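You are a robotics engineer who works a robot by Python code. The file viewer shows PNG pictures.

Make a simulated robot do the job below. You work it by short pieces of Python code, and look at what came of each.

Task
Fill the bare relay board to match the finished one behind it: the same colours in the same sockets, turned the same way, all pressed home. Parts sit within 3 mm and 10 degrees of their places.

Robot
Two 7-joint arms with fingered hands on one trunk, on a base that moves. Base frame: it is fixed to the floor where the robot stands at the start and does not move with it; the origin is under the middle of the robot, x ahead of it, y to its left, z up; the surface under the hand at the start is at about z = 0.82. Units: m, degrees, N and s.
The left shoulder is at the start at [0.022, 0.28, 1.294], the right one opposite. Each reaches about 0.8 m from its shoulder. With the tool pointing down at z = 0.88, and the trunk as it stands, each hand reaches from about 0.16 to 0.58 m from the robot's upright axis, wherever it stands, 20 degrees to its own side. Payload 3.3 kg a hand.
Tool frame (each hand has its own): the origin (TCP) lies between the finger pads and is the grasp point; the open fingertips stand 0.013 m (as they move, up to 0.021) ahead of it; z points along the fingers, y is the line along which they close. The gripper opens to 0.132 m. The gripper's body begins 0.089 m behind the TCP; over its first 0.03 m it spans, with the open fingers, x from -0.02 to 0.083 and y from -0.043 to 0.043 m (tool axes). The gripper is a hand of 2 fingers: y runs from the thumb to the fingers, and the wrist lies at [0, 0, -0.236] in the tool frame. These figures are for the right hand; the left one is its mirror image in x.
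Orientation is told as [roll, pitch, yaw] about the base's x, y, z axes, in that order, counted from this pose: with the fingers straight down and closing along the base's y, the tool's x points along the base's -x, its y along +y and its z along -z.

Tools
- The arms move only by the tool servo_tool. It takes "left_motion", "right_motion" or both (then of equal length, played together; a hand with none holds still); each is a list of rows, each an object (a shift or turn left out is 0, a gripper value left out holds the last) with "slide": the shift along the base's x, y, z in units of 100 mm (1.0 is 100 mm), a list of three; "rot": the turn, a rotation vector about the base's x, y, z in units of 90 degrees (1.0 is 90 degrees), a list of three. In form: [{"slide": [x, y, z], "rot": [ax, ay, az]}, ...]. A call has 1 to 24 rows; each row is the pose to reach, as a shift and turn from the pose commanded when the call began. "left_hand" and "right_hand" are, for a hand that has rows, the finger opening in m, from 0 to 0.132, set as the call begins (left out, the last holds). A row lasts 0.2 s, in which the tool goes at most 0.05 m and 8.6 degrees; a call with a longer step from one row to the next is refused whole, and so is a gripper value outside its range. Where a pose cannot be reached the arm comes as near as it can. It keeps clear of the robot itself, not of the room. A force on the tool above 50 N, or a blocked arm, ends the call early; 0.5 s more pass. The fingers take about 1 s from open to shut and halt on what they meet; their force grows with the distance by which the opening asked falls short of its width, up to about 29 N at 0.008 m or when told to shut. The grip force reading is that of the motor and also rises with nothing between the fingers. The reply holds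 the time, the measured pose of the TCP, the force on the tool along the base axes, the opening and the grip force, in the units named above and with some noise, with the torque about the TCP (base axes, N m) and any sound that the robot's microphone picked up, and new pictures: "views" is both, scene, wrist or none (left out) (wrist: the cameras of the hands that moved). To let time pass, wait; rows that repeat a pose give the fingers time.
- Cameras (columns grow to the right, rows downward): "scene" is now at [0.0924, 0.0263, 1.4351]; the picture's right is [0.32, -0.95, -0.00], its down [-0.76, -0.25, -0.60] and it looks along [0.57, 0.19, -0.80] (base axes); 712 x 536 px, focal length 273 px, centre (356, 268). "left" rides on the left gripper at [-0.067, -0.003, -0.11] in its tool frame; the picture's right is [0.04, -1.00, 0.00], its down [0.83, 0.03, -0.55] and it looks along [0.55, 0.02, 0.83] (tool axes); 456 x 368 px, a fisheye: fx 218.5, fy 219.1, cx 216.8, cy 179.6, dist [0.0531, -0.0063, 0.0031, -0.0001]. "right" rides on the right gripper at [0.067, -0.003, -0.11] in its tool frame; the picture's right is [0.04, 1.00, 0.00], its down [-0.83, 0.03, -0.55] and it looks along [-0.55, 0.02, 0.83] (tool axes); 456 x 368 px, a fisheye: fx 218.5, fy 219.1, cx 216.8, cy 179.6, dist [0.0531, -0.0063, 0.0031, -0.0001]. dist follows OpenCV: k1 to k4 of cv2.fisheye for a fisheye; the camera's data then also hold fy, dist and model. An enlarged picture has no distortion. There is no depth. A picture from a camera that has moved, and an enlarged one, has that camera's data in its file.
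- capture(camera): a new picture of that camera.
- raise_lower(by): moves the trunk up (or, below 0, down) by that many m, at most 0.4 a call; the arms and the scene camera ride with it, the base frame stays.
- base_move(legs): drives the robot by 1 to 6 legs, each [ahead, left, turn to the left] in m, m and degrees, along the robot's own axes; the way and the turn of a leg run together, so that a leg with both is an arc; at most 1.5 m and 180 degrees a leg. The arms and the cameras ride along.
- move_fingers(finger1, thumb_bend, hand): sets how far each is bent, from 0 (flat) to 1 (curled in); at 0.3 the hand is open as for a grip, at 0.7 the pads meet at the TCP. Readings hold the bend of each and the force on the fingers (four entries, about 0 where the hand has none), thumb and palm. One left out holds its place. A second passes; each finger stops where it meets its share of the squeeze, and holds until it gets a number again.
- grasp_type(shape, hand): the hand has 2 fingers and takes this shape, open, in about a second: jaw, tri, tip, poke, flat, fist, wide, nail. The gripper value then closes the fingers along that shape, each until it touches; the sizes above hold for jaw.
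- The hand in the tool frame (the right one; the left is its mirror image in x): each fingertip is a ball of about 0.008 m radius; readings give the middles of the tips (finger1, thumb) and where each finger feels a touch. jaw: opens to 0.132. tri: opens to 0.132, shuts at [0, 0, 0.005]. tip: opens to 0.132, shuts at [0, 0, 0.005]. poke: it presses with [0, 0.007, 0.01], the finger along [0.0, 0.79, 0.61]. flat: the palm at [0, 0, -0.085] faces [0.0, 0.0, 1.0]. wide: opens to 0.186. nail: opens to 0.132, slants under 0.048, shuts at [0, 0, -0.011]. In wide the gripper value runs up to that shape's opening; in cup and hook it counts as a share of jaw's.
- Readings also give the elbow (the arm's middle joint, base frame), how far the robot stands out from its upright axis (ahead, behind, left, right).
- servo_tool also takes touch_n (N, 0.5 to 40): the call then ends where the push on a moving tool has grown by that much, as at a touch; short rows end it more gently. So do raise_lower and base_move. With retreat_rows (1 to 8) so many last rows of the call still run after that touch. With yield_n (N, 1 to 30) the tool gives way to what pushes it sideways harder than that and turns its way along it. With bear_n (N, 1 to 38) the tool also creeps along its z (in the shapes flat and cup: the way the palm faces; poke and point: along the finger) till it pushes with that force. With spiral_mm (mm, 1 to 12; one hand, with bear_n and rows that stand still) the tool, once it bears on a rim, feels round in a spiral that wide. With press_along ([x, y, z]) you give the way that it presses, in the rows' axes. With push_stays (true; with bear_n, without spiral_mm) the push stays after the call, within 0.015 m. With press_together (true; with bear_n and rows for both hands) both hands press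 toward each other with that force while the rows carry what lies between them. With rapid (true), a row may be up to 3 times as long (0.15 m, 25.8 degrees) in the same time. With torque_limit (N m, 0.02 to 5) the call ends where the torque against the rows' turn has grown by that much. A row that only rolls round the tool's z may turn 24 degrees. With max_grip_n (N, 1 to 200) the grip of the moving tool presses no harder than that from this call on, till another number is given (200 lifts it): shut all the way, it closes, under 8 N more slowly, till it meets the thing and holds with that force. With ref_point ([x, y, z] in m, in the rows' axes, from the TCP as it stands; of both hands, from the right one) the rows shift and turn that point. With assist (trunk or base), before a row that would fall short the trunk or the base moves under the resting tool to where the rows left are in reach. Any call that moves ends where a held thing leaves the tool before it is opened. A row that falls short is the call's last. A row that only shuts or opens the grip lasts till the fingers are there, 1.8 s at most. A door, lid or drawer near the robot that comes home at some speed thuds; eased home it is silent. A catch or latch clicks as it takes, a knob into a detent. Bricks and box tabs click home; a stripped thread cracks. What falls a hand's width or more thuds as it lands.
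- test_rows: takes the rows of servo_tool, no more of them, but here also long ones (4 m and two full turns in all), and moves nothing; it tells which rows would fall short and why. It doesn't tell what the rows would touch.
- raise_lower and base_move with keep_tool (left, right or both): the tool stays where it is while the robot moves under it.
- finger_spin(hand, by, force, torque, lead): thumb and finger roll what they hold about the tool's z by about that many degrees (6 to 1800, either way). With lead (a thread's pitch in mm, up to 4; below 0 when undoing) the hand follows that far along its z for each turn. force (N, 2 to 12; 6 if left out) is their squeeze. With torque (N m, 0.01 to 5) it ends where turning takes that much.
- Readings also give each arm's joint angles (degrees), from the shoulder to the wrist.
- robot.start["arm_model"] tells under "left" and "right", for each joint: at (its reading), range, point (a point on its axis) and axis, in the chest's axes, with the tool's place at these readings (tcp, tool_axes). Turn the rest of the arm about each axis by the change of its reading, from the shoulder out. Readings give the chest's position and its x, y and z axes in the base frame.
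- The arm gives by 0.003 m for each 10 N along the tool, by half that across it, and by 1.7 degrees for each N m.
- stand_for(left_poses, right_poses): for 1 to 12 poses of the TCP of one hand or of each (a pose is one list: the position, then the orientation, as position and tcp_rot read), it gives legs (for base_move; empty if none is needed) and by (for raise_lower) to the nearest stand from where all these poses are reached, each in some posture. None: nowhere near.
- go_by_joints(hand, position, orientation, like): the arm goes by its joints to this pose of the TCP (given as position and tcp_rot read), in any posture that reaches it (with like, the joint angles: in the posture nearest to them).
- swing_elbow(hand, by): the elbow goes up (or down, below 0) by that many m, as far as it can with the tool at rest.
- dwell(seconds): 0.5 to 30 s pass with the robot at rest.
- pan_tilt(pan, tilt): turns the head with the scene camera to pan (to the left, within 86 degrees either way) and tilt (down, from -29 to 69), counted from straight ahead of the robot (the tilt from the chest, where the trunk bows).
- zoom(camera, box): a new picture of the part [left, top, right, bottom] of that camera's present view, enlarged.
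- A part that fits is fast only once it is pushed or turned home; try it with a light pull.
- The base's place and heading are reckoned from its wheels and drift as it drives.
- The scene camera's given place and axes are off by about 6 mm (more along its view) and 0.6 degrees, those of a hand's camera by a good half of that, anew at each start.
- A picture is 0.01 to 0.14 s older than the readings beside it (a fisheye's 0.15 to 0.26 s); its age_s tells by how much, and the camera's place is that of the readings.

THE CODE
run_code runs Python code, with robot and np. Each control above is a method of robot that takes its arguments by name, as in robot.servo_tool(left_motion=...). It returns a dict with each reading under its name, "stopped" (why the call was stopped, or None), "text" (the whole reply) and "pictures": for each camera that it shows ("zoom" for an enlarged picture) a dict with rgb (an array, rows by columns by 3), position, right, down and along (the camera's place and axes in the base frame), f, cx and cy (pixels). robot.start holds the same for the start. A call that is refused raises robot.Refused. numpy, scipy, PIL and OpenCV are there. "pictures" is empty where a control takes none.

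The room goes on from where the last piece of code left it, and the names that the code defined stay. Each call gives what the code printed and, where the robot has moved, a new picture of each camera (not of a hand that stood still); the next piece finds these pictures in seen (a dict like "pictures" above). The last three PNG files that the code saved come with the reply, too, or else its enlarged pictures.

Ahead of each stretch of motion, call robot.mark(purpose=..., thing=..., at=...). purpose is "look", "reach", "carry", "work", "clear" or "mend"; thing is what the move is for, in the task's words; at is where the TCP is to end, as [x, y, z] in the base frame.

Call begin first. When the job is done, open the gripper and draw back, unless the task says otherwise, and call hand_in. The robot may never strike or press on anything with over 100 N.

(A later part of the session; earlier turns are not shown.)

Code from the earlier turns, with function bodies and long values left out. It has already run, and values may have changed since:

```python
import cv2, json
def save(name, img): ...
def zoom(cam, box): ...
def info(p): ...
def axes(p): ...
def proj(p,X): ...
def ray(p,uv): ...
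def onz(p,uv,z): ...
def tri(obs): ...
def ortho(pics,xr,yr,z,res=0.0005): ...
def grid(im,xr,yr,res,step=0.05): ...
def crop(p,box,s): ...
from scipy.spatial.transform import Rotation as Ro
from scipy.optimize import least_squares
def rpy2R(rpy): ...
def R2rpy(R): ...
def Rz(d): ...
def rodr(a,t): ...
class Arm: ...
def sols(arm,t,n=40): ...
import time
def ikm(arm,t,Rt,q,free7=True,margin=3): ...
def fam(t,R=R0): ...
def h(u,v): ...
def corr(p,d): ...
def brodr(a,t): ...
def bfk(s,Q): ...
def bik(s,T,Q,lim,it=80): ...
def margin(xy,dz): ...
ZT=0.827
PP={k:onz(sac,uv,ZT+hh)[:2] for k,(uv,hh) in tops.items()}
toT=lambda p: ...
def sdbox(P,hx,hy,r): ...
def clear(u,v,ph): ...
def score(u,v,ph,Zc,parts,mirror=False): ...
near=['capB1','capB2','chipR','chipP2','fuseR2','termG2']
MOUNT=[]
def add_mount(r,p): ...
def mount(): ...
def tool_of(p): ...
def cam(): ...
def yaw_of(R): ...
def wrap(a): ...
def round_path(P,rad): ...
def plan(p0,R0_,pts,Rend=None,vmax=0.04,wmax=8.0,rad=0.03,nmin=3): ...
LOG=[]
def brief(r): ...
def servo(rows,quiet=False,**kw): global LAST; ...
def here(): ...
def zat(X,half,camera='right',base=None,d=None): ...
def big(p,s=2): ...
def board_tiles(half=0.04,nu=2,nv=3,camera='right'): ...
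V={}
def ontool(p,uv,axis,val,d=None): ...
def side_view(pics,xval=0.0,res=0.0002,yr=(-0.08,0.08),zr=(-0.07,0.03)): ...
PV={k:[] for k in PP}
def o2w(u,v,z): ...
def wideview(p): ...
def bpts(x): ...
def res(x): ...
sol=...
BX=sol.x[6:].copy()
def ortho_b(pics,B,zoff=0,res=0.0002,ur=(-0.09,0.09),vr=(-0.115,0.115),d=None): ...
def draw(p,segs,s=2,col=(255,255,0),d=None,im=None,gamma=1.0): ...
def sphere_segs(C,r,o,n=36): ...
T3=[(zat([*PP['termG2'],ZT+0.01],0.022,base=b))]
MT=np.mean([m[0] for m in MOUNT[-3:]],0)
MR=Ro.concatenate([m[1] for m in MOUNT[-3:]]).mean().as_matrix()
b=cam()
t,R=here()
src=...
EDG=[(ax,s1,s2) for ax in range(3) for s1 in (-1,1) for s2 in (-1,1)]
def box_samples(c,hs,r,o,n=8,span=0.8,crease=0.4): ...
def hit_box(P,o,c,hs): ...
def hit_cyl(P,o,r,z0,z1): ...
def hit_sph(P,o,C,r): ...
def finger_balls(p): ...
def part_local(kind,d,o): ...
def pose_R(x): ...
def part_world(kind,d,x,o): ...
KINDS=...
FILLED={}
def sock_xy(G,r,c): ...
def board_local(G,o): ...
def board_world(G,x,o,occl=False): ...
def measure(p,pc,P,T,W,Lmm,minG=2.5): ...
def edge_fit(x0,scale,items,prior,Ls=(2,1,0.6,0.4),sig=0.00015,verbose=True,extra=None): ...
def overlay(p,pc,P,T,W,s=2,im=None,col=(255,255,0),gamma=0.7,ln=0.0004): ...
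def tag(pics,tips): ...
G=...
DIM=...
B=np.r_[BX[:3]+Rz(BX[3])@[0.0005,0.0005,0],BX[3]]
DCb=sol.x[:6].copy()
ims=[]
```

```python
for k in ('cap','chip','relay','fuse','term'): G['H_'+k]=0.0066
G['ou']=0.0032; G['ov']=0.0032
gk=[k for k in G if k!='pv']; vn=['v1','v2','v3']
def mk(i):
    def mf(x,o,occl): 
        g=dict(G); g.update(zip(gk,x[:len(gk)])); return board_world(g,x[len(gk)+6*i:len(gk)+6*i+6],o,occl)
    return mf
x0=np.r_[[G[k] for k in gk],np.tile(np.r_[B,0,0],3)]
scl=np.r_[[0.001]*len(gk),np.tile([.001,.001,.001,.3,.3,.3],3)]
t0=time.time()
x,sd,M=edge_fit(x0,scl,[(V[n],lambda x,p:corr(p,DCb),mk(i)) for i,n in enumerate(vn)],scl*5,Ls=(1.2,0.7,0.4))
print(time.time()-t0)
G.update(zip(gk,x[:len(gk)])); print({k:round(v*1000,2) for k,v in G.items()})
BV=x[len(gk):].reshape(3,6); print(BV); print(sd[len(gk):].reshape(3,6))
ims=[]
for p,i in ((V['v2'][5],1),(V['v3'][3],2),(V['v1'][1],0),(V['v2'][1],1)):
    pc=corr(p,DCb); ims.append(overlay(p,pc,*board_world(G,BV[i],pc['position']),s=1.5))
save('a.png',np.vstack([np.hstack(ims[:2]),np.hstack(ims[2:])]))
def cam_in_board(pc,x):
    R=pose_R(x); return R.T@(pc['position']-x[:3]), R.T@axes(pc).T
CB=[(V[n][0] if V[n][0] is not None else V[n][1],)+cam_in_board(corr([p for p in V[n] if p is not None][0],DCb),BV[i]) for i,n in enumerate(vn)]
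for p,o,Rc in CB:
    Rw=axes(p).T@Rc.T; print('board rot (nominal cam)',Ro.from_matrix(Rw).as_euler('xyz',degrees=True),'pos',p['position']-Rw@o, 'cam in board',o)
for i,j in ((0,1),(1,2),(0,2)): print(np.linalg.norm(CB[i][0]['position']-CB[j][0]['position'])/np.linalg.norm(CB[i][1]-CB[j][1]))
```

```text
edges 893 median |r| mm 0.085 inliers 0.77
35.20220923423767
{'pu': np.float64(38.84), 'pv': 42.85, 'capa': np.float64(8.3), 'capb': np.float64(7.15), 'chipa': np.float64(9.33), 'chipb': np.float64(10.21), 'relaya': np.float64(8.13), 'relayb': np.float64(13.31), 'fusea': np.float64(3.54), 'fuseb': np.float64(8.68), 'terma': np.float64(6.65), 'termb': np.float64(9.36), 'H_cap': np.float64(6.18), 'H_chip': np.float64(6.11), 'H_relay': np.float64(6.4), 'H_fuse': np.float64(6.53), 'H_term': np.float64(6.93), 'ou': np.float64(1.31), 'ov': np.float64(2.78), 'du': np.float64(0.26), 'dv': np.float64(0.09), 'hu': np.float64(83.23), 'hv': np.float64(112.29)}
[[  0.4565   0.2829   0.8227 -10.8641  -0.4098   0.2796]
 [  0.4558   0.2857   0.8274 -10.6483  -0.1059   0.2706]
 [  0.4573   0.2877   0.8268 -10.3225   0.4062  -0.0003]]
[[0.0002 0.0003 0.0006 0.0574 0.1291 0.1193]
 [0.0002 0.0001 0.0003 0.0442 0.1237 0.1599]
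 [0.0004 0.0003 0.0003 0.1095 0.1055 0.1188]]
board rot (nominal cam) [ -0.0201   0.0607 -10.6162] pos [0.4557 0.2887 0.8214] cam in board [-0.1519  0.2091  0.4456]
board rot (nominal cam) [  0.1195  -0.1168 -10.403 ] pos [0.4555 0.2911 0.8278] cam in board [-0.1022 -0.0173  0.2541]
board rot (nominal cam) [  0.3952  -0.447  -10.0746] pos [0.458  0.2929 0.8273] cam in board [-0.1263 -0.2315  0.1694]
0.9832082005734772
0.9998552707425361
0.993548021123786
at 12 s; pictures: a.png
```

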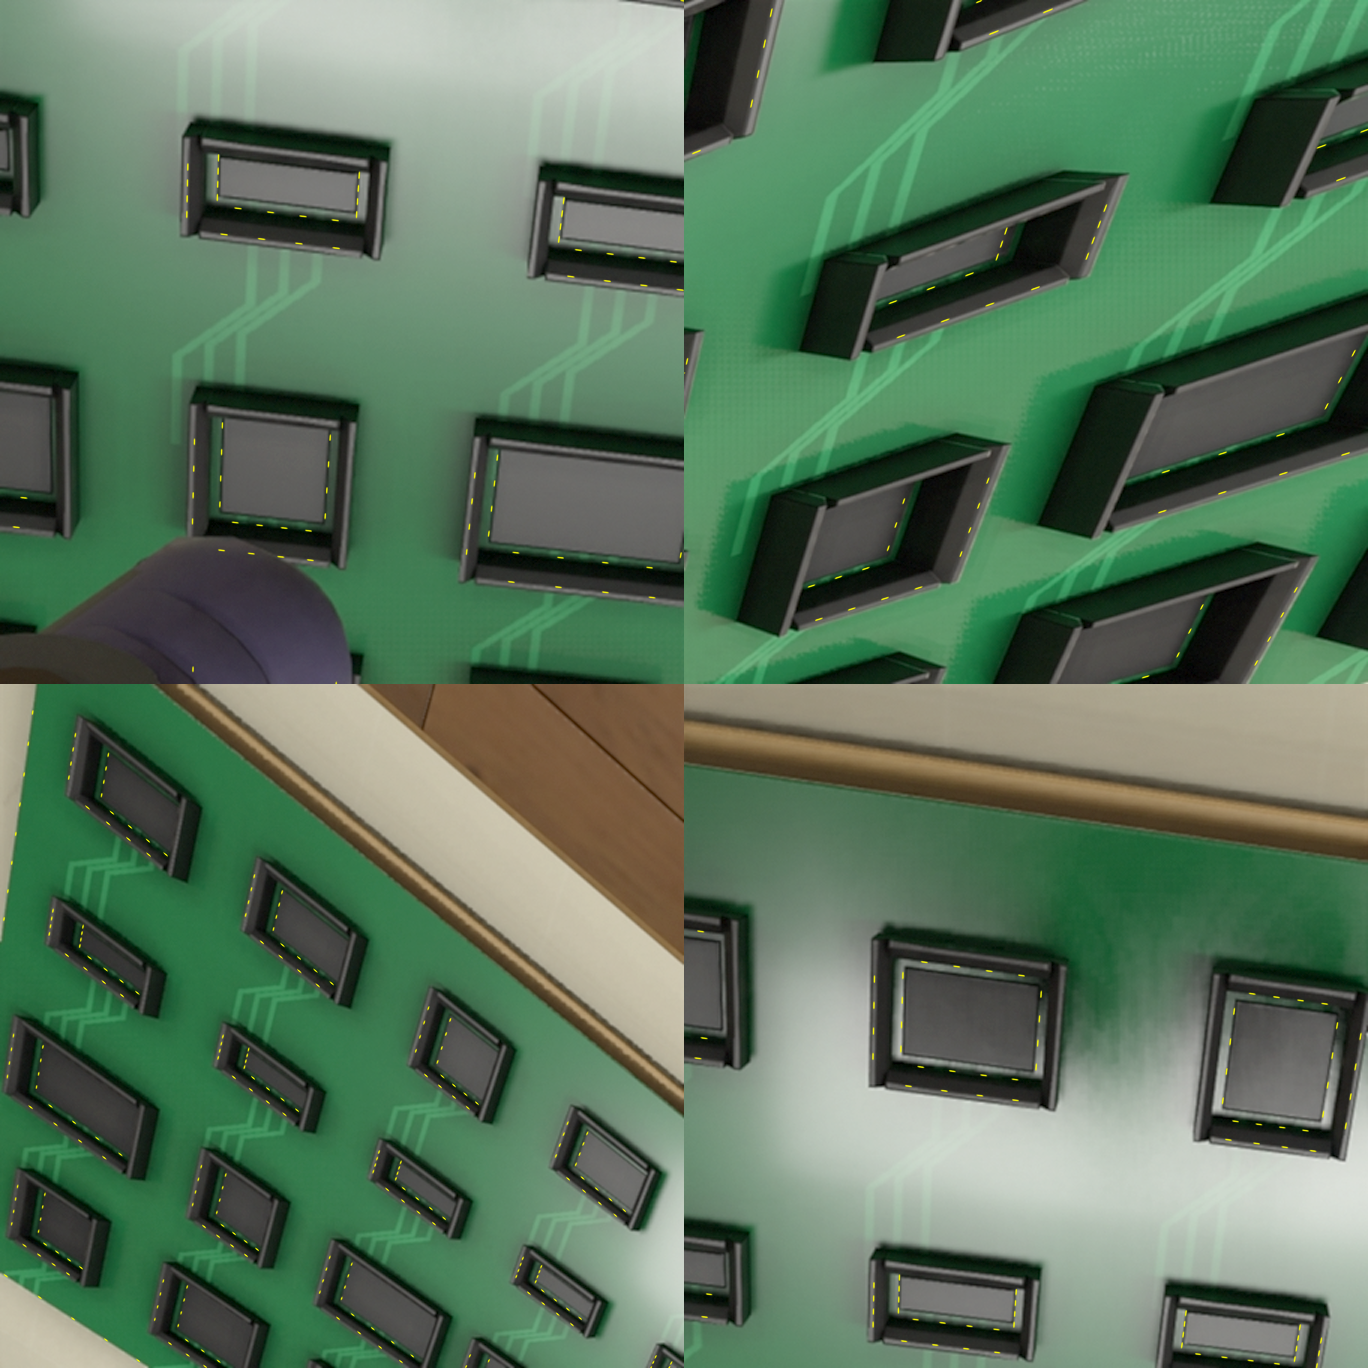

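```python
src2=r'''
def _board_static():
    rows=[]
    for r in range(4):
        for c in range(5):
            for typ in (0,1,2):   # plate edge, top outer edge, bottom outer edge
                for ax,s in ((0,1),(0,-1),(1,1),(1,-1)):
                    for f in np.linspace(-0.65,0.65,4): rows.append((r,c,typ,ax,s,f))
    return np.array(rows)
BS=_board_static(); BK=[KINDS[int(r)][int(c)] for r,c in BS[:,:2]]; KI=['cap','chip','relay','fuse','term']; BKI=np.array([KI.index(k) for k in BK])
def board_local(G,o):
    r,c,typ,ax,s,f=BS.T; a=np.array([G[k+'a'] for k in KI])[BKI]; b=np.array([G[k+'b'] for k in KI])[BKI]; H=G['H']
    cx=(1.5-r)*G['pu']; cy=(2-c)*G['pv']; e=np.choose(typ.astype(int),[0,G['ot'],G['ob']]); z=np.choose(typ.astype(int),[0.0001,H,0])
    P=np.c_[cx+np.where(ax==0,s*(a+e),f*a),cy+np.where(ax==1,s*(b+e),f*b),z]; out=np.c_[np.where(ax==0,s,0),np.where(ax==1,s,0),0*s]
    T=np.c_[np.where(ax==1,1.,0),np.where(ax==0,1.,0),0*s]; v=P-o
    T=T*np.sign((np.cross(v,T)*out).sum(1))[:,None]*2
    lean=-(v*out).sum(1)/np.abs(v[:,2])     # >0: the camera is on the outer side
    filled=np.array([[(i,j) in FILLED for j in range(5)] for i in range(4)])[r.astype(int),c.astype(int)]
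    Q=P-v*((H*0.8)/np.abs(v[:,2]))[:,None]; seen_=(np.abs(Q[:,0]-cx)<a+0.0009)&(np.abs(Q[:,1]-cy)<b+0.0009)
    W=np.where(typ==0,0.7*seen_*~filled,np.where(typ==1,1.*(lean<0.02),0.5*(lean>0.15)))
    P2,T2,W2=box_samples([G['du'],G['dv'],-0.0008],[G['hu'],G['hv'],0.0008],0,o,n=24,span=0.97,crease=0); W2=W2*(np.abs(T2[:,2])<0.5)*(P2[:,2]>-0.0008)
    return np.vstack([P,P2]),np.vstack([T,T2]),np.r_[W,W2]
def measure(p,pc,P,T,W,Lmm,minG=2.5):
    if '_f' not in p: p['_f']=cv2.GaussianBlur((255*(p['rgb']/255.)**0.7).astype(np.float32),(0,0),1.0)
    mode=np.linalg.norm(T,axis=1)>1.5; T=T/np.linalg.norm(T,axis=1)[:,None]
    im=p['_f']; hh,w=im.shape[:2]; uv=proj(pc,P); t=proj(pc,P+T*1e-4)-uv; tl=np.linalg.norm(t,axis=1); t/=np.maximum(tl,1e-9)[:,None]; n=np.c_[-t[:,1],t[:,0]]
    dep=(P-pc['position'])@axes(pc)[2]; sc=p['f']/np.maximum(dep,1e-3)
    ins=(W>0)&(dep>0.02)&(uv[:,0]>0)&(uv[:,0]<w)&(uv[:,1]>0)&(uv[:,1]<hh)
    if not ins.any(): return np.zeros(0,int),np.zeros((0,2)),np.zeros((0,2)),np.zeros(0)
    Lp=max(3,Lmm*1e-3*np.median(sc[ins]))
    ok=ins&(uv[:,0]>Lp+3)&(uv[:,0]<w-Lp-3)&(uv[:,1]>Lp+3)&(uv[:,1]<hh-Lp-3)&(tl>0.2e-4*sc); idx=np.nonzero(ok)[0]
    if not len(idx): return idx,np.zeros((0,2)),np.zeros((0,2)),np.zeros(0)
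    s=np.arange(-Lp-1,Lp+1.01,0.5); prof=0
    for k in (-3,-1.5,0,1.5,3):
        Q=(uv[idx,None]+n[idx,None]*s[None,:,None]+t[idx,None]*k-0.5).astype(np.float32); prof=prof+cv2.remap(im,Q[...,0],Q[...,1],cv2.INTER_LINEAR)/5
    g=np.linalg.norm(np.gradient(prof,axis=1),axis=2)*2
    bn=np.clip(prof[...,1]+1.5*(prof[...,1]-(prof[...,0]+prof[...,2])/2),95,230); g=np.where(mode[idx,None],np.gradient(bn,axis=1)*2,g)
    gw=g*np.exp(-0.5*(s/(0.9*Lp))**2); j=np.clip(gw[:,1:-1].argmax(1)+1,1,len(s)-2); i=np.arange(len(idx))
    a,b,c=g[i,j-1],g[i,j],g[i,j+1]; den=a-2*b+c; off=np.clip(np.where(den<-1e-6,0.5*(a-c)/np.minimum(den,-1e-6),0),-1,1)
    good=(b>minG)&(j>1)&(j<len(s)-2); q=uv[idx]+n[idx]*(s[j]+off*0.5)[:,None]
    return idx[good],q[good],n[idx][good],sc[idx][good]
'''
open('vis2.py','w').write(src2); exec(src2)
G=dict(pu=0.0387,pv=0.04285,capa=0.007,capb=0.007,chipa=0.008,chipb=0.010,relaya=0.007,relayb=0.013,fusea=0.0026,fuseb=0.0085,terma=0.0058,termb=0.009,H=0.0066,ot=0.0034,ob=0.0032,du=-0.0003,dv=-0.0003,hu=0.0828,hv=0.112)
gk=[k for k in G if k!='pv']
x0=np.r_[[G[k] for k in gk],np.tile(np.r_[B,0,0],3)]
scl=np.r_[[0.001]*len(gk),np.tile([.001,.001,.001,.3,.3,.3],3)]
t0=time.time()
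x,sd,M=edge_fit(x0,scl,[(V[n],lambda x,p:corr(p,DCb),mk(i)) for i,n in enumerate(vn)],scl*5,Ls=(1.5,1.0,0.7,0.5))
print(time.time()-t0)
G.update(zip(gk,x[:len(gk)])); print({k:round(float(v)*1000,2) for k,v in G.items()})
BV=x[len(gk):].reshape(3,6); print(BV); print(sd[len(gk):].reshape(3,6))
ims=[]
for p,i in ((V['v2'][5],1),(V['v3'][3],2),(V['v1'][1],0),(V['v2'][1],1)):
    pc=corr(p,DCb); ims.append(overlay(p,pc,*board_world(G,BV[i],pc['position']),s=1.5,ln=0.0003))
save('a.png',np.vstack([np.hstack(ims[:2]),np.hstack(ims[2:])]))
CB=[([p for p in V[n] if p is not None][0],)+cam_in_board(corr([p for p in V[n] if p is not None][0],DCb),BV[i]) for i,n in enumerate(vn)]
for p,o,Rc in CB:
    Rw=axes(p).T@Rc.T; print('board rot (nominal cam)',Ro.from_matrix(Rw).as_euler('xyz',degrees=True),'pos',p['position']-Rw@o, 'cam in board',o)
for i,j in ((0,1),(1,2),(0,2)): print(np.linalg.norm(CB[i][0]['position']-CB[j][0]['position'])/np.linalg.norm(CB[i][1]-CB[j][1]))
```

```text
edges 1196 median |r| mm 0.093 inliers 0.87
2.920424699783325
{'pu': 38.71, 'pv': 42.85, 'capa': 7.23, 'capb': 7.22, 'chipa': 8.23, 'chipb': 10.29, 'relaya': 7.24, 'relayb': 13.39, 'fusea': 2.69, 'fuseb': 8.74, 'terma': 5.73, 'termb': 9.19, 'H': 5.65, 'ot': 3.59, 'ob': 4.06, 'du': -0.0, 'dv': 0.12, 'hu': 83.08, 'hv': 111.73}
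[[  0.4557   0.2832   0.8245 -10.593    0.0092  -0.0741]
 [  0.4552   0.2858   0.8287 -10.6673  -0.1847   0.1053]
 [  0.4559   0.2867   0.8281 -10.6295  -0.0339   0.188 ]]
[[0.0001 0.0003 0.0005 0.0485 0.1061 0.0978]
 [0.0001 0.     0.0002 0.0396 0.1068 0.1433]
 [0.0003 0.0003 0.0003 0.0858 0.0811 0.0854]]
board rot (nominal cam) [  0.3977  -0.2949 -10.3466] pos [0.4549 0.2889 0.8232] cam in board [-0.1473  0.2129  0.4432]
board rot (nominal cam) [  0.0408  -0.2821 -10.4226] pos [0.4549 0.2912 0.8291] cam in board [-0.1008 -0.0176  0.2531]
board rot (nominal cam) [ -0.0425  -0.2588 -10.3817] pos [0.4567 0.2919 0.8286] cam in board [-0.1245 -0.2323  0.1659]
0.9775742788379106
0.9945493362834177
0.9854005429265416
at 12 s; pictures: a.png
```

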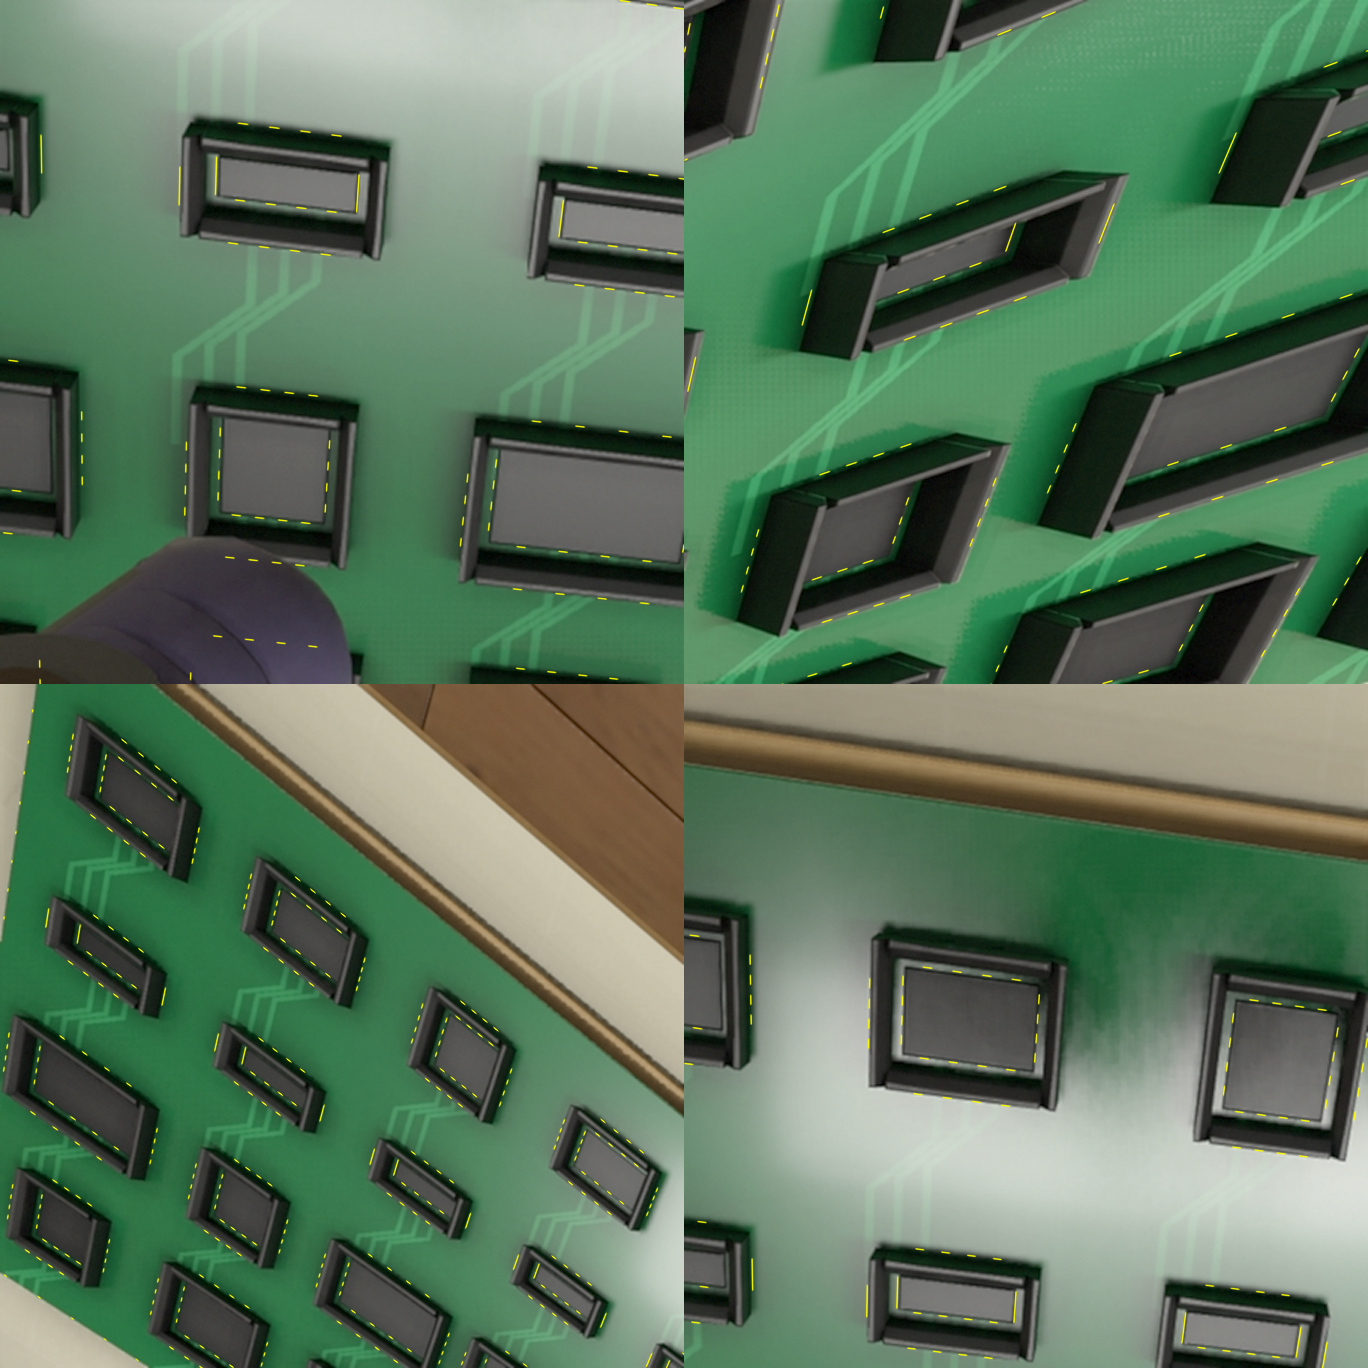

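```python
src2=src2.replace("0.5*(lean>0.15)","0.0*(lean>0.15)"); exec(src2)
s_=0.98
for k in G: G[k]*=s_
G['pv']=0.042; G['pu']=0.038
BV2=[]
for i,n in enumerate(vn):
    pc=corr([p for p in V[n] if p is not None][0],DCb); o=pc['position']; BV2.append(np.r_[o+(BV[i][:3]-o)*s_,BV[i][3:]])
gk=[k for k in G if k not in('pv','pu','ob')]
x0=np.r_[[G[k] for k in gk],np.ravel(BV2)]; scl=np.r_[[0.001]*len(gk),np.tile([.001,.001,.001,.3,.3,.3],3)]
x,sd,M=edge_fit(x0,scl,[(V[n],lambda x,p:corr(p,DCb),mk(i)) for i,n in enumerate(vn)],scl*5,Ls=(0.8,0.6,0.5))
G.update(zip(gk,x[:len(gk)])); print({k:round(float(v)*1000,2) for k,v in G.items()})
BV=x[len(gk):].reshape(3,6)
CB=[([p for p in V[n] if p is not None][0],)+cam_in_board(corr([p for p in V[n] if p is not None][0],DCb),BV[i]) for i,n in enumerate(vn)]
CB=[({k:p[k] for k in ('position','right','down','along')},o,Rc,w,0) for (p,o,Rc),w in zip(CB,(0.4,0.7,1))]
def calib(CB,verbose=True,nst=1):
    def rs(x):
        d=x[:6]; r=list(d/np.array([.0025]*3+[np.radians(.3)]*3))
        # the midpoint of the finger pads as the camera saw it
        c=corr(dict(position=MT,right=MR[:,0],down=MR[:,1],along=MR[:,2]),d); v=axes(c)@(np.array([0,0,0.005])-c['position']); v0=MR.T@(np.array([0,0,0.005])-MT)
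        r+=[(v[0]-v0[0]+0.0003)/0.0003,(v[1]-v0[1]-0.0008)/0.001]
        for p,o,Rc,w,st in CB:
            Bx=x[6+4*st:10+4*st]; c=corr(p,d); Rw=axes(c).T@Rc.T; t,R=tool_of(p); 
            r+=list(Ro.from_matrix(Rw@Rz(Bx[3]).T).as_rotvec(degrees=True)/0.1*w)
            q=Rw.T@(t-[0,0,0.03]-c['position'])+o
            r+=list((Bx[:3]+Rz(Bx[3])@q-(t-[0,0,0.03]))/0.0007*w)
        return np.array(r)
    s=least_squares(rs,np.r_[np.zeros(6),np.tile([0.455,0.29,0.833,-10.5],nst)],x_scale=np.r_[[.001]*6,np.tile([.001,.001,.001,.1],nst)])
    if verbose: print('mount',s.x[:3]*1000,np.degrees(s.x[3:6]),'board',s.x[6:]); print((s.fun[8:].reshape(-1,6)*[.1,.1,.1,.7,.7,.7]/np.array([c[3] for c in CB])[:,None]).round(2))
    return s.x[:6],s.x[6:]
DC,B=calib(CB)
PS={}
ini=dict(termG2=('term',53+180),chipP2=('chip',170),chipR=('chip',-10),fuseR2=('fuse',40),capB1=('cap',-40),capB2=('cap',0))
cen=dict(termG2=[(233,310,1),(272,265,.8)],chipP2=[(200,245,1),None],chipR=[(212,240,1),None])
ims=[]
for k,(kind,yaw) in ini.items():
    PS[k]=np.r_[PP[k]+[0.003,0.003],0.820,yaw]
    for p in PV[k]:
        pc=corr(p,DC); ims.append(overlay(p,pc,*part_world(kind,DIM[kind],PS[k],pc['position']),s=1,ln=0.0008))
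save('a.png',np.vstack([np.hstack(ims[i:i+4]) for i in (0,4,8)]))
```

```text
edges 853 median |r| mm 0.070 inliers 0.94
{'pu': 38.0, 'pv': 42.0, 'capa': 7.03, 'capb': 7.14, 'chipa': 8.01, 'chipb': 10.16, 'relaya': 7.0, 'relayb': 13.2, 'fusea': 2.55, 'fuseb': 8.61, 'terma': 5.57, 'termb': 9.03, 'H': 5.55, 'ot': 3.51, 'ob': 3.98, 'du': 0.02, 'dv': 0.12, 'hu': 81.45, 'hv': 109.56}
mount [ 0.0757 -0.777  -2.4186] [ 0.201   0.0923 -0.2593] board [  0.4505   0.2907   0.8336 -10.0914]
[[ 0.12 -0.11 -0.01 -0.03 -0.67 -0.42]
 [-0.06 -0.   -0.07  0.37 -1.03 -1.56]
 [ 0.03 -0.01  0.   -0.17  0.61  0.83]]
at 12 s; pictures: a.png
```

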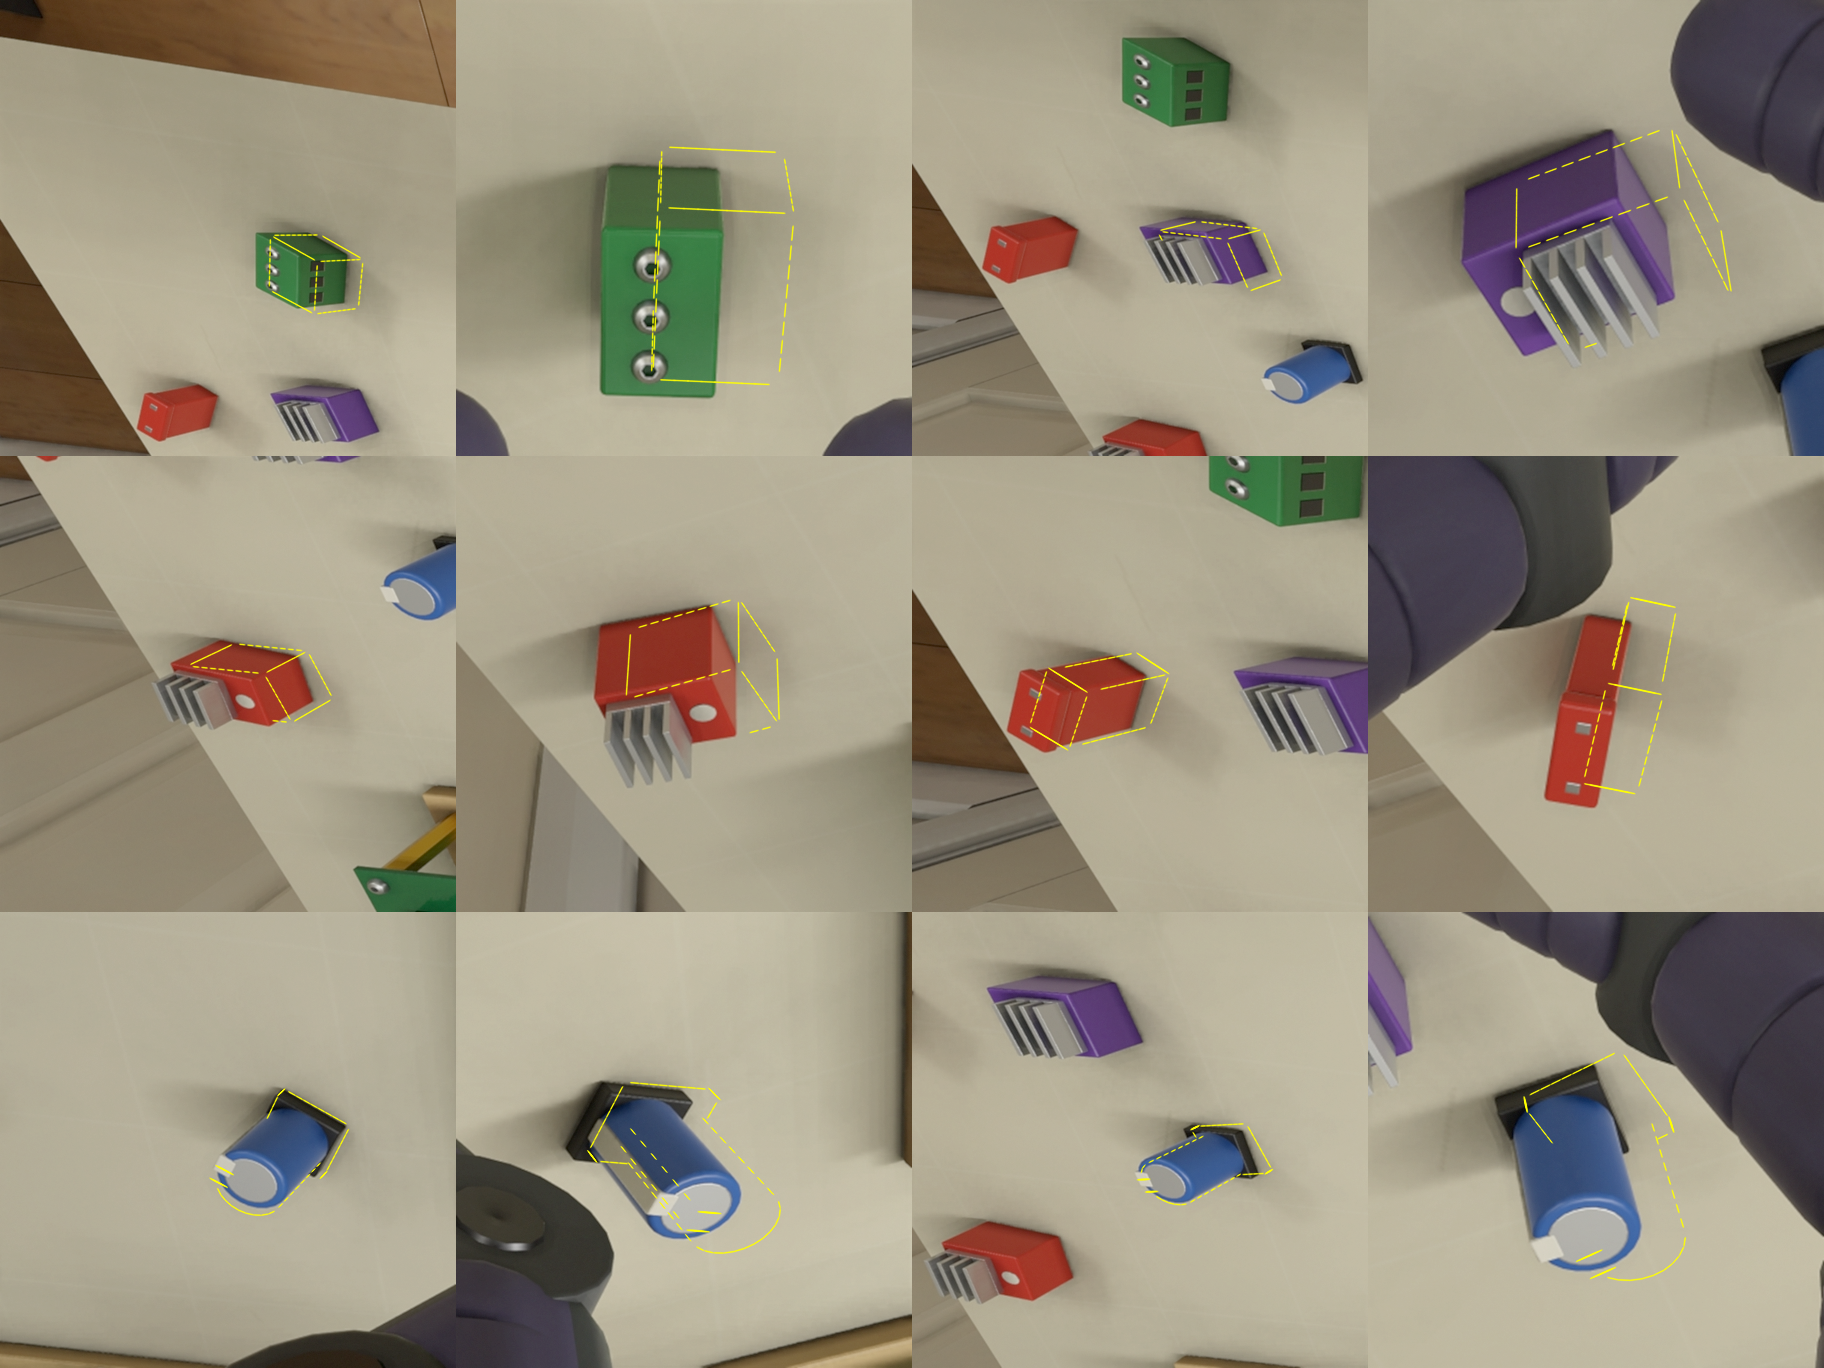

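```python
src3=r'''
def coarse(kind,x0,p,pc,rng_=0.008,yaws=(-10,-5,0,5,10),step=0.0006,d=None):
    d=DIM[kind] if d is None else d
    im=cv2.GaussianBlur((255*(p['rgb']/255.)**0.7).astype(np.float32),(0,0),max(1.2,0.00025*p['f']/np.linalg.norm(pc['position']-x0[:3])))
    gx_=cv2.Sobel(im,cv2.CV_32F,1,0,ksize=3)/8; gy_=cv2.Sobel(im,cv2.CV_32F,0,1,ksize=3)/8
    o=np.arange(-rng_,rng_+1e-9,step); Dd=np.array([(a,b,0) for a in o for b in o]); best=(-1,None); fb=finger_balls(p)
    for dy in yaws:
        x=np.array(x0,float); x[3]+=dy; P,T,W=part_world(kind,d,x,pc['position']); m=(W>0.6)&~hit_sph(P,pc['position'],fb,0.0095); P,T=P[m],T[m]
        t=proj(pc,P+T*1e-4)-proj(pc,P); t/=np.linalg.norm(t,axis=1)[:,None]; uv=(proj(pc,P[None]+Dd[:,None])-0.5).astype(np.float32)
        a=cv2.remap(gx_,uv[...,0],uv[...,1],cv2.INTER_LINEAR); b=cv2.remap(gy_,uv[...,0],uv[...,1],cv2.INTER_LINEAR)
        s=np.sqrt(np.linalg.norm(-a*t[None,:,1,None]+b*t[None,:,0,None],axis=2)).mean(1); i=s.argmax()
        if s[i]>best[0]: x[:3]+=Dd[i]; best=(s[i],x)
    return best[1]
def with_pose(p,pos,Rc):
    q=dict(p); q['position']=pos; q['right'],q['down'],q['along']=Rc.T; return q
def sheet(ims,n=3):
    H=max(i.shape[0] for i in ims); W=max(i.shape[1] for i in ims); ims=[np.pad(i,((0,H-i.shape[0]),(0,W-i.shape[1]),(0,0))) for i in ims]
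    ims+=[np.zeros_like(ims[0])]*(-len(ims)%n); return np.vstack([np.hstack(ims[i:i+n]) for i in range(0,len(ims),n)])
'''
open('vis3.py','w').write(src3); exec(src3)
DIM=dict(term=[0.013,0.020,0.019],relay=[0.016,0.028,0.023],chip=[0.018,0.022,0.015],fuse=[0.007,0.019,0.019,0.0004],cap=[0.016,0.016,0.026,0.007,0.003,0.004,0.004,0.0073])
# the two views, placed by the board; anchored so that view 3 is where the hand says it is
c3=corr(CB[2][0],DC); Rw=axes(c3).T@CB[2][2].T; tw=c3['position']-Rw@CB[2][1]
vp=[(tw+Rw@CB[i][1],Rw@CB[i][2]) for i in (1,2)]
ks=list(ini)
for k in ks:
    kind=ini[k][0]; PS[k][2]=0.821; PS[k]=coarse(kind,PS[k],PV[k][1],with_pose(PV[k][1],*vp[1]),0.010)
dk=['term','chip','fuse','cap']; off=np.cumsum([0]+[len(DIM[k]) for k in dk]); nd=off[-1]
def mkp(j,kind):
    i=dk.index(kind)
    return lambda x,o,occl: part_world(kind,x[off[i]:off[i+1]],np.r_[x[nd+4+3*j:nd+6+3*j],x[nd],x[nd+6+3*j]],o)
items=[]
for j,k in enumerate(ks):
    items.append(([PV[k][0]],lambda x,p:with_pose(p,vp[0][0]+x[nd+1:nd+4],vp[0][1]),mkp(j,ini[k][0])))
    items.append(([PV[k][1]],lambda x,p:with_pose(p,*vp[1]),mkp(j,ini[k][0])))
x0=np.r_[np.concatenate([DIM[k] for k in dk]),0.821,0,0,0,np.concatenate([PS[k][[0,1,3]] for k in ks])]
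scl=np.r_[[.001]*(nd+4),np.tile([.001,.001,2],6)]; pr=np.r_[[.002]*nd,0.005,[.0003]*3,np.tile([.005,.005,10],6)]
x,sd,M=edge_fit(x0,scl,items,pr,Ls=(2.5,1.5,1,0.6,0.4))
for i,k in enumerate(dk): print(k,(x[off[i]:off[i+1]]*1000).round(2),(sd[off[i]:off[i+1]]*1000).round(2))
print('table',x[nd:nd+4],sd[nd],'board',tw)
ims=[]
for (pics,cf,mf) in items:
    pc=cf(x,pics[0]); ims.append(overlay(pics[0],pc,*mf(x,pc['position'],False),s=1,ln=0.0004))
save('a.png',sheet(ims,4))
```

```text
edges 652 median |r| mm 0.100 inliers 0.69
term [12.84 21.02 17.32] [0.12 0.17 0.2 ]
chip [19.79 21.81 15.52] [0.19 0.16 0.32]
fuse [ 6.56 18.45 20.02  0.43] [0.23 0.52 0.36 0.21]
cap [15.54 15.27 24.84  7.4   4.11  4.8   4.    7.5 ] [0.29 0.21 0.2  0.07 0.43 0.23 2.   0.3 ]
table [ 0.8184  0.0001 -0.0002  0.0003] 0.0003525436519061554 board [0.4506 0.2901 0.8329]
at 12 s; pictures: a.png
```

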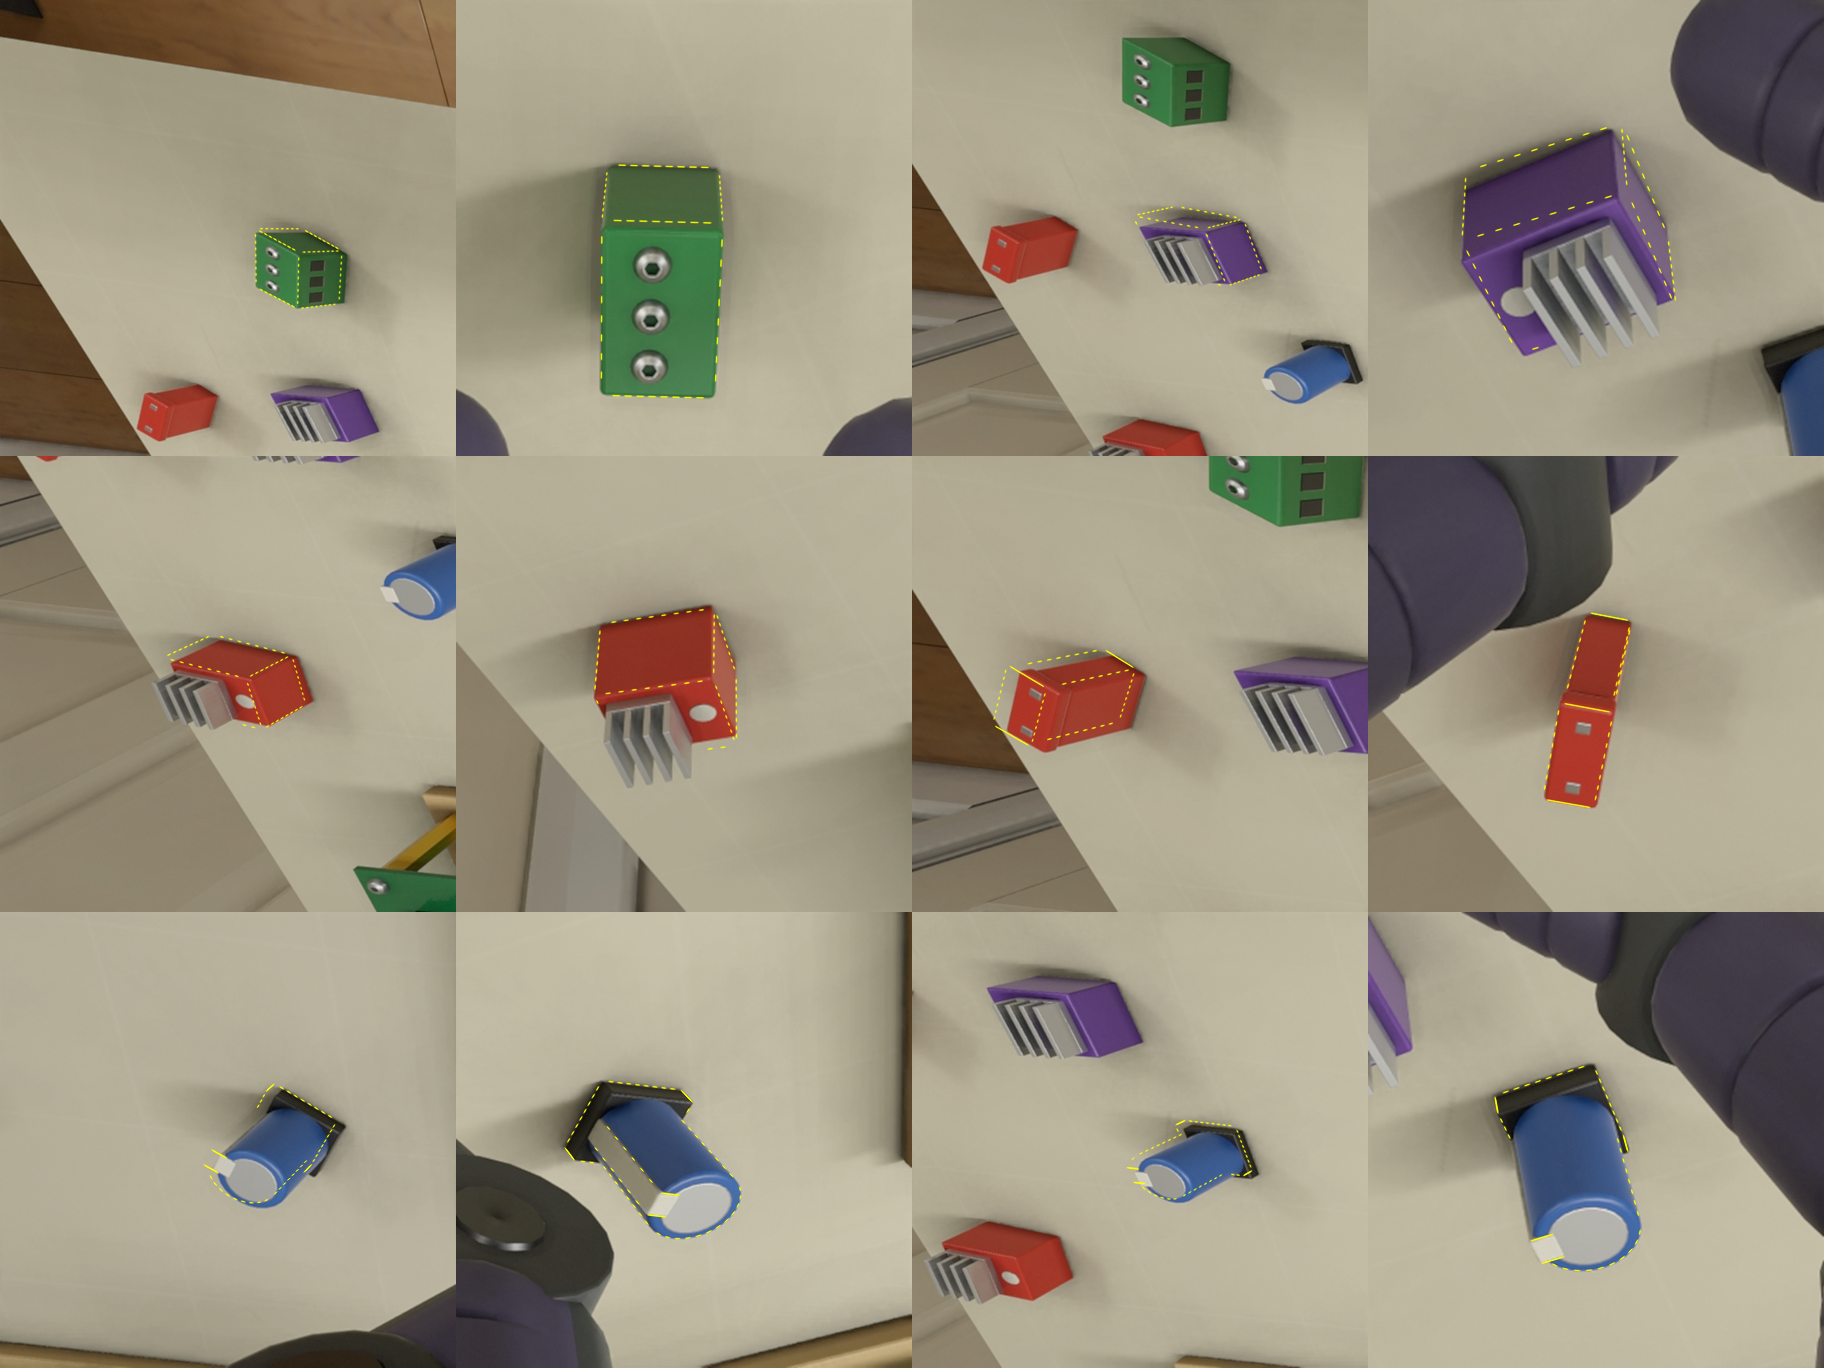

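```python
x0=x.copy(); x0[:nd]=np.concatenate([DIM[k] for k in dk]); x0[nd+1:nd+4]=[-0.0015,0.0015,0]; x0[nd]=0.819
pr=np.r_[[.001]*nd,0.005,[.003]*3,np.tile([.005,.005,10],6)]
x,sd,M=edge_fit(x0,scl,items,pr,Ls=(2.5,2,1.5,1.2,1,0.6,0.4))
for i,k in enumerate(dk): print(k,(x[off[i]:off[i+1]]*1000).round(2),(sd[off[i]:off[i+1]]*1000).round(2))
print('table',x[nd:nd+4],sd[nd],'board',tw); print(x[nd+4:].reshape(-1,3))
ims=[]
for (pics,cf,mf) in items:
    pc=cf(x,pics[0]); ims.append(overlay(pics[0],pc,*mf(x,pc['position'],False),s=1,ln=0.0004))
save('a.png',sheet(ims,4))
```

```text
edges 776 median |r| mm 0.067 inliers 0.88
term [12.73 19.65 19.93] [0.15 0.2  0.22]
chip [17.74 21.8  15.86] [0.19 0.2  0.22]
fuse [ 6.71 18.77 19.74  0.55] [0.18 0.27 0.24 0.13]
cap [15.77 15.48 24.95  7.44  3.89  4.75  4.    7.5 ] [0.24 0.19 0.23 0.08 0.31 0.19 1.   0.3 ]
table [ 0.8173 -0.0009 -0.0006  0.0009] 0.0013542377542957824 board [0.4506 0.2901 0.8329]
[[  0.3488   0.0453 233.7017]
 [  0.3988   0.0194 172.7215]
 [  0.4766  -0.0528 -18.9907]
 [  0.3948  -0.0388  42.0658]
 [  0.4745   0.1217 -41.958 ]
 [  0.4439   0.035  -10.1387]]
at 12 s; pictures: a.png
```

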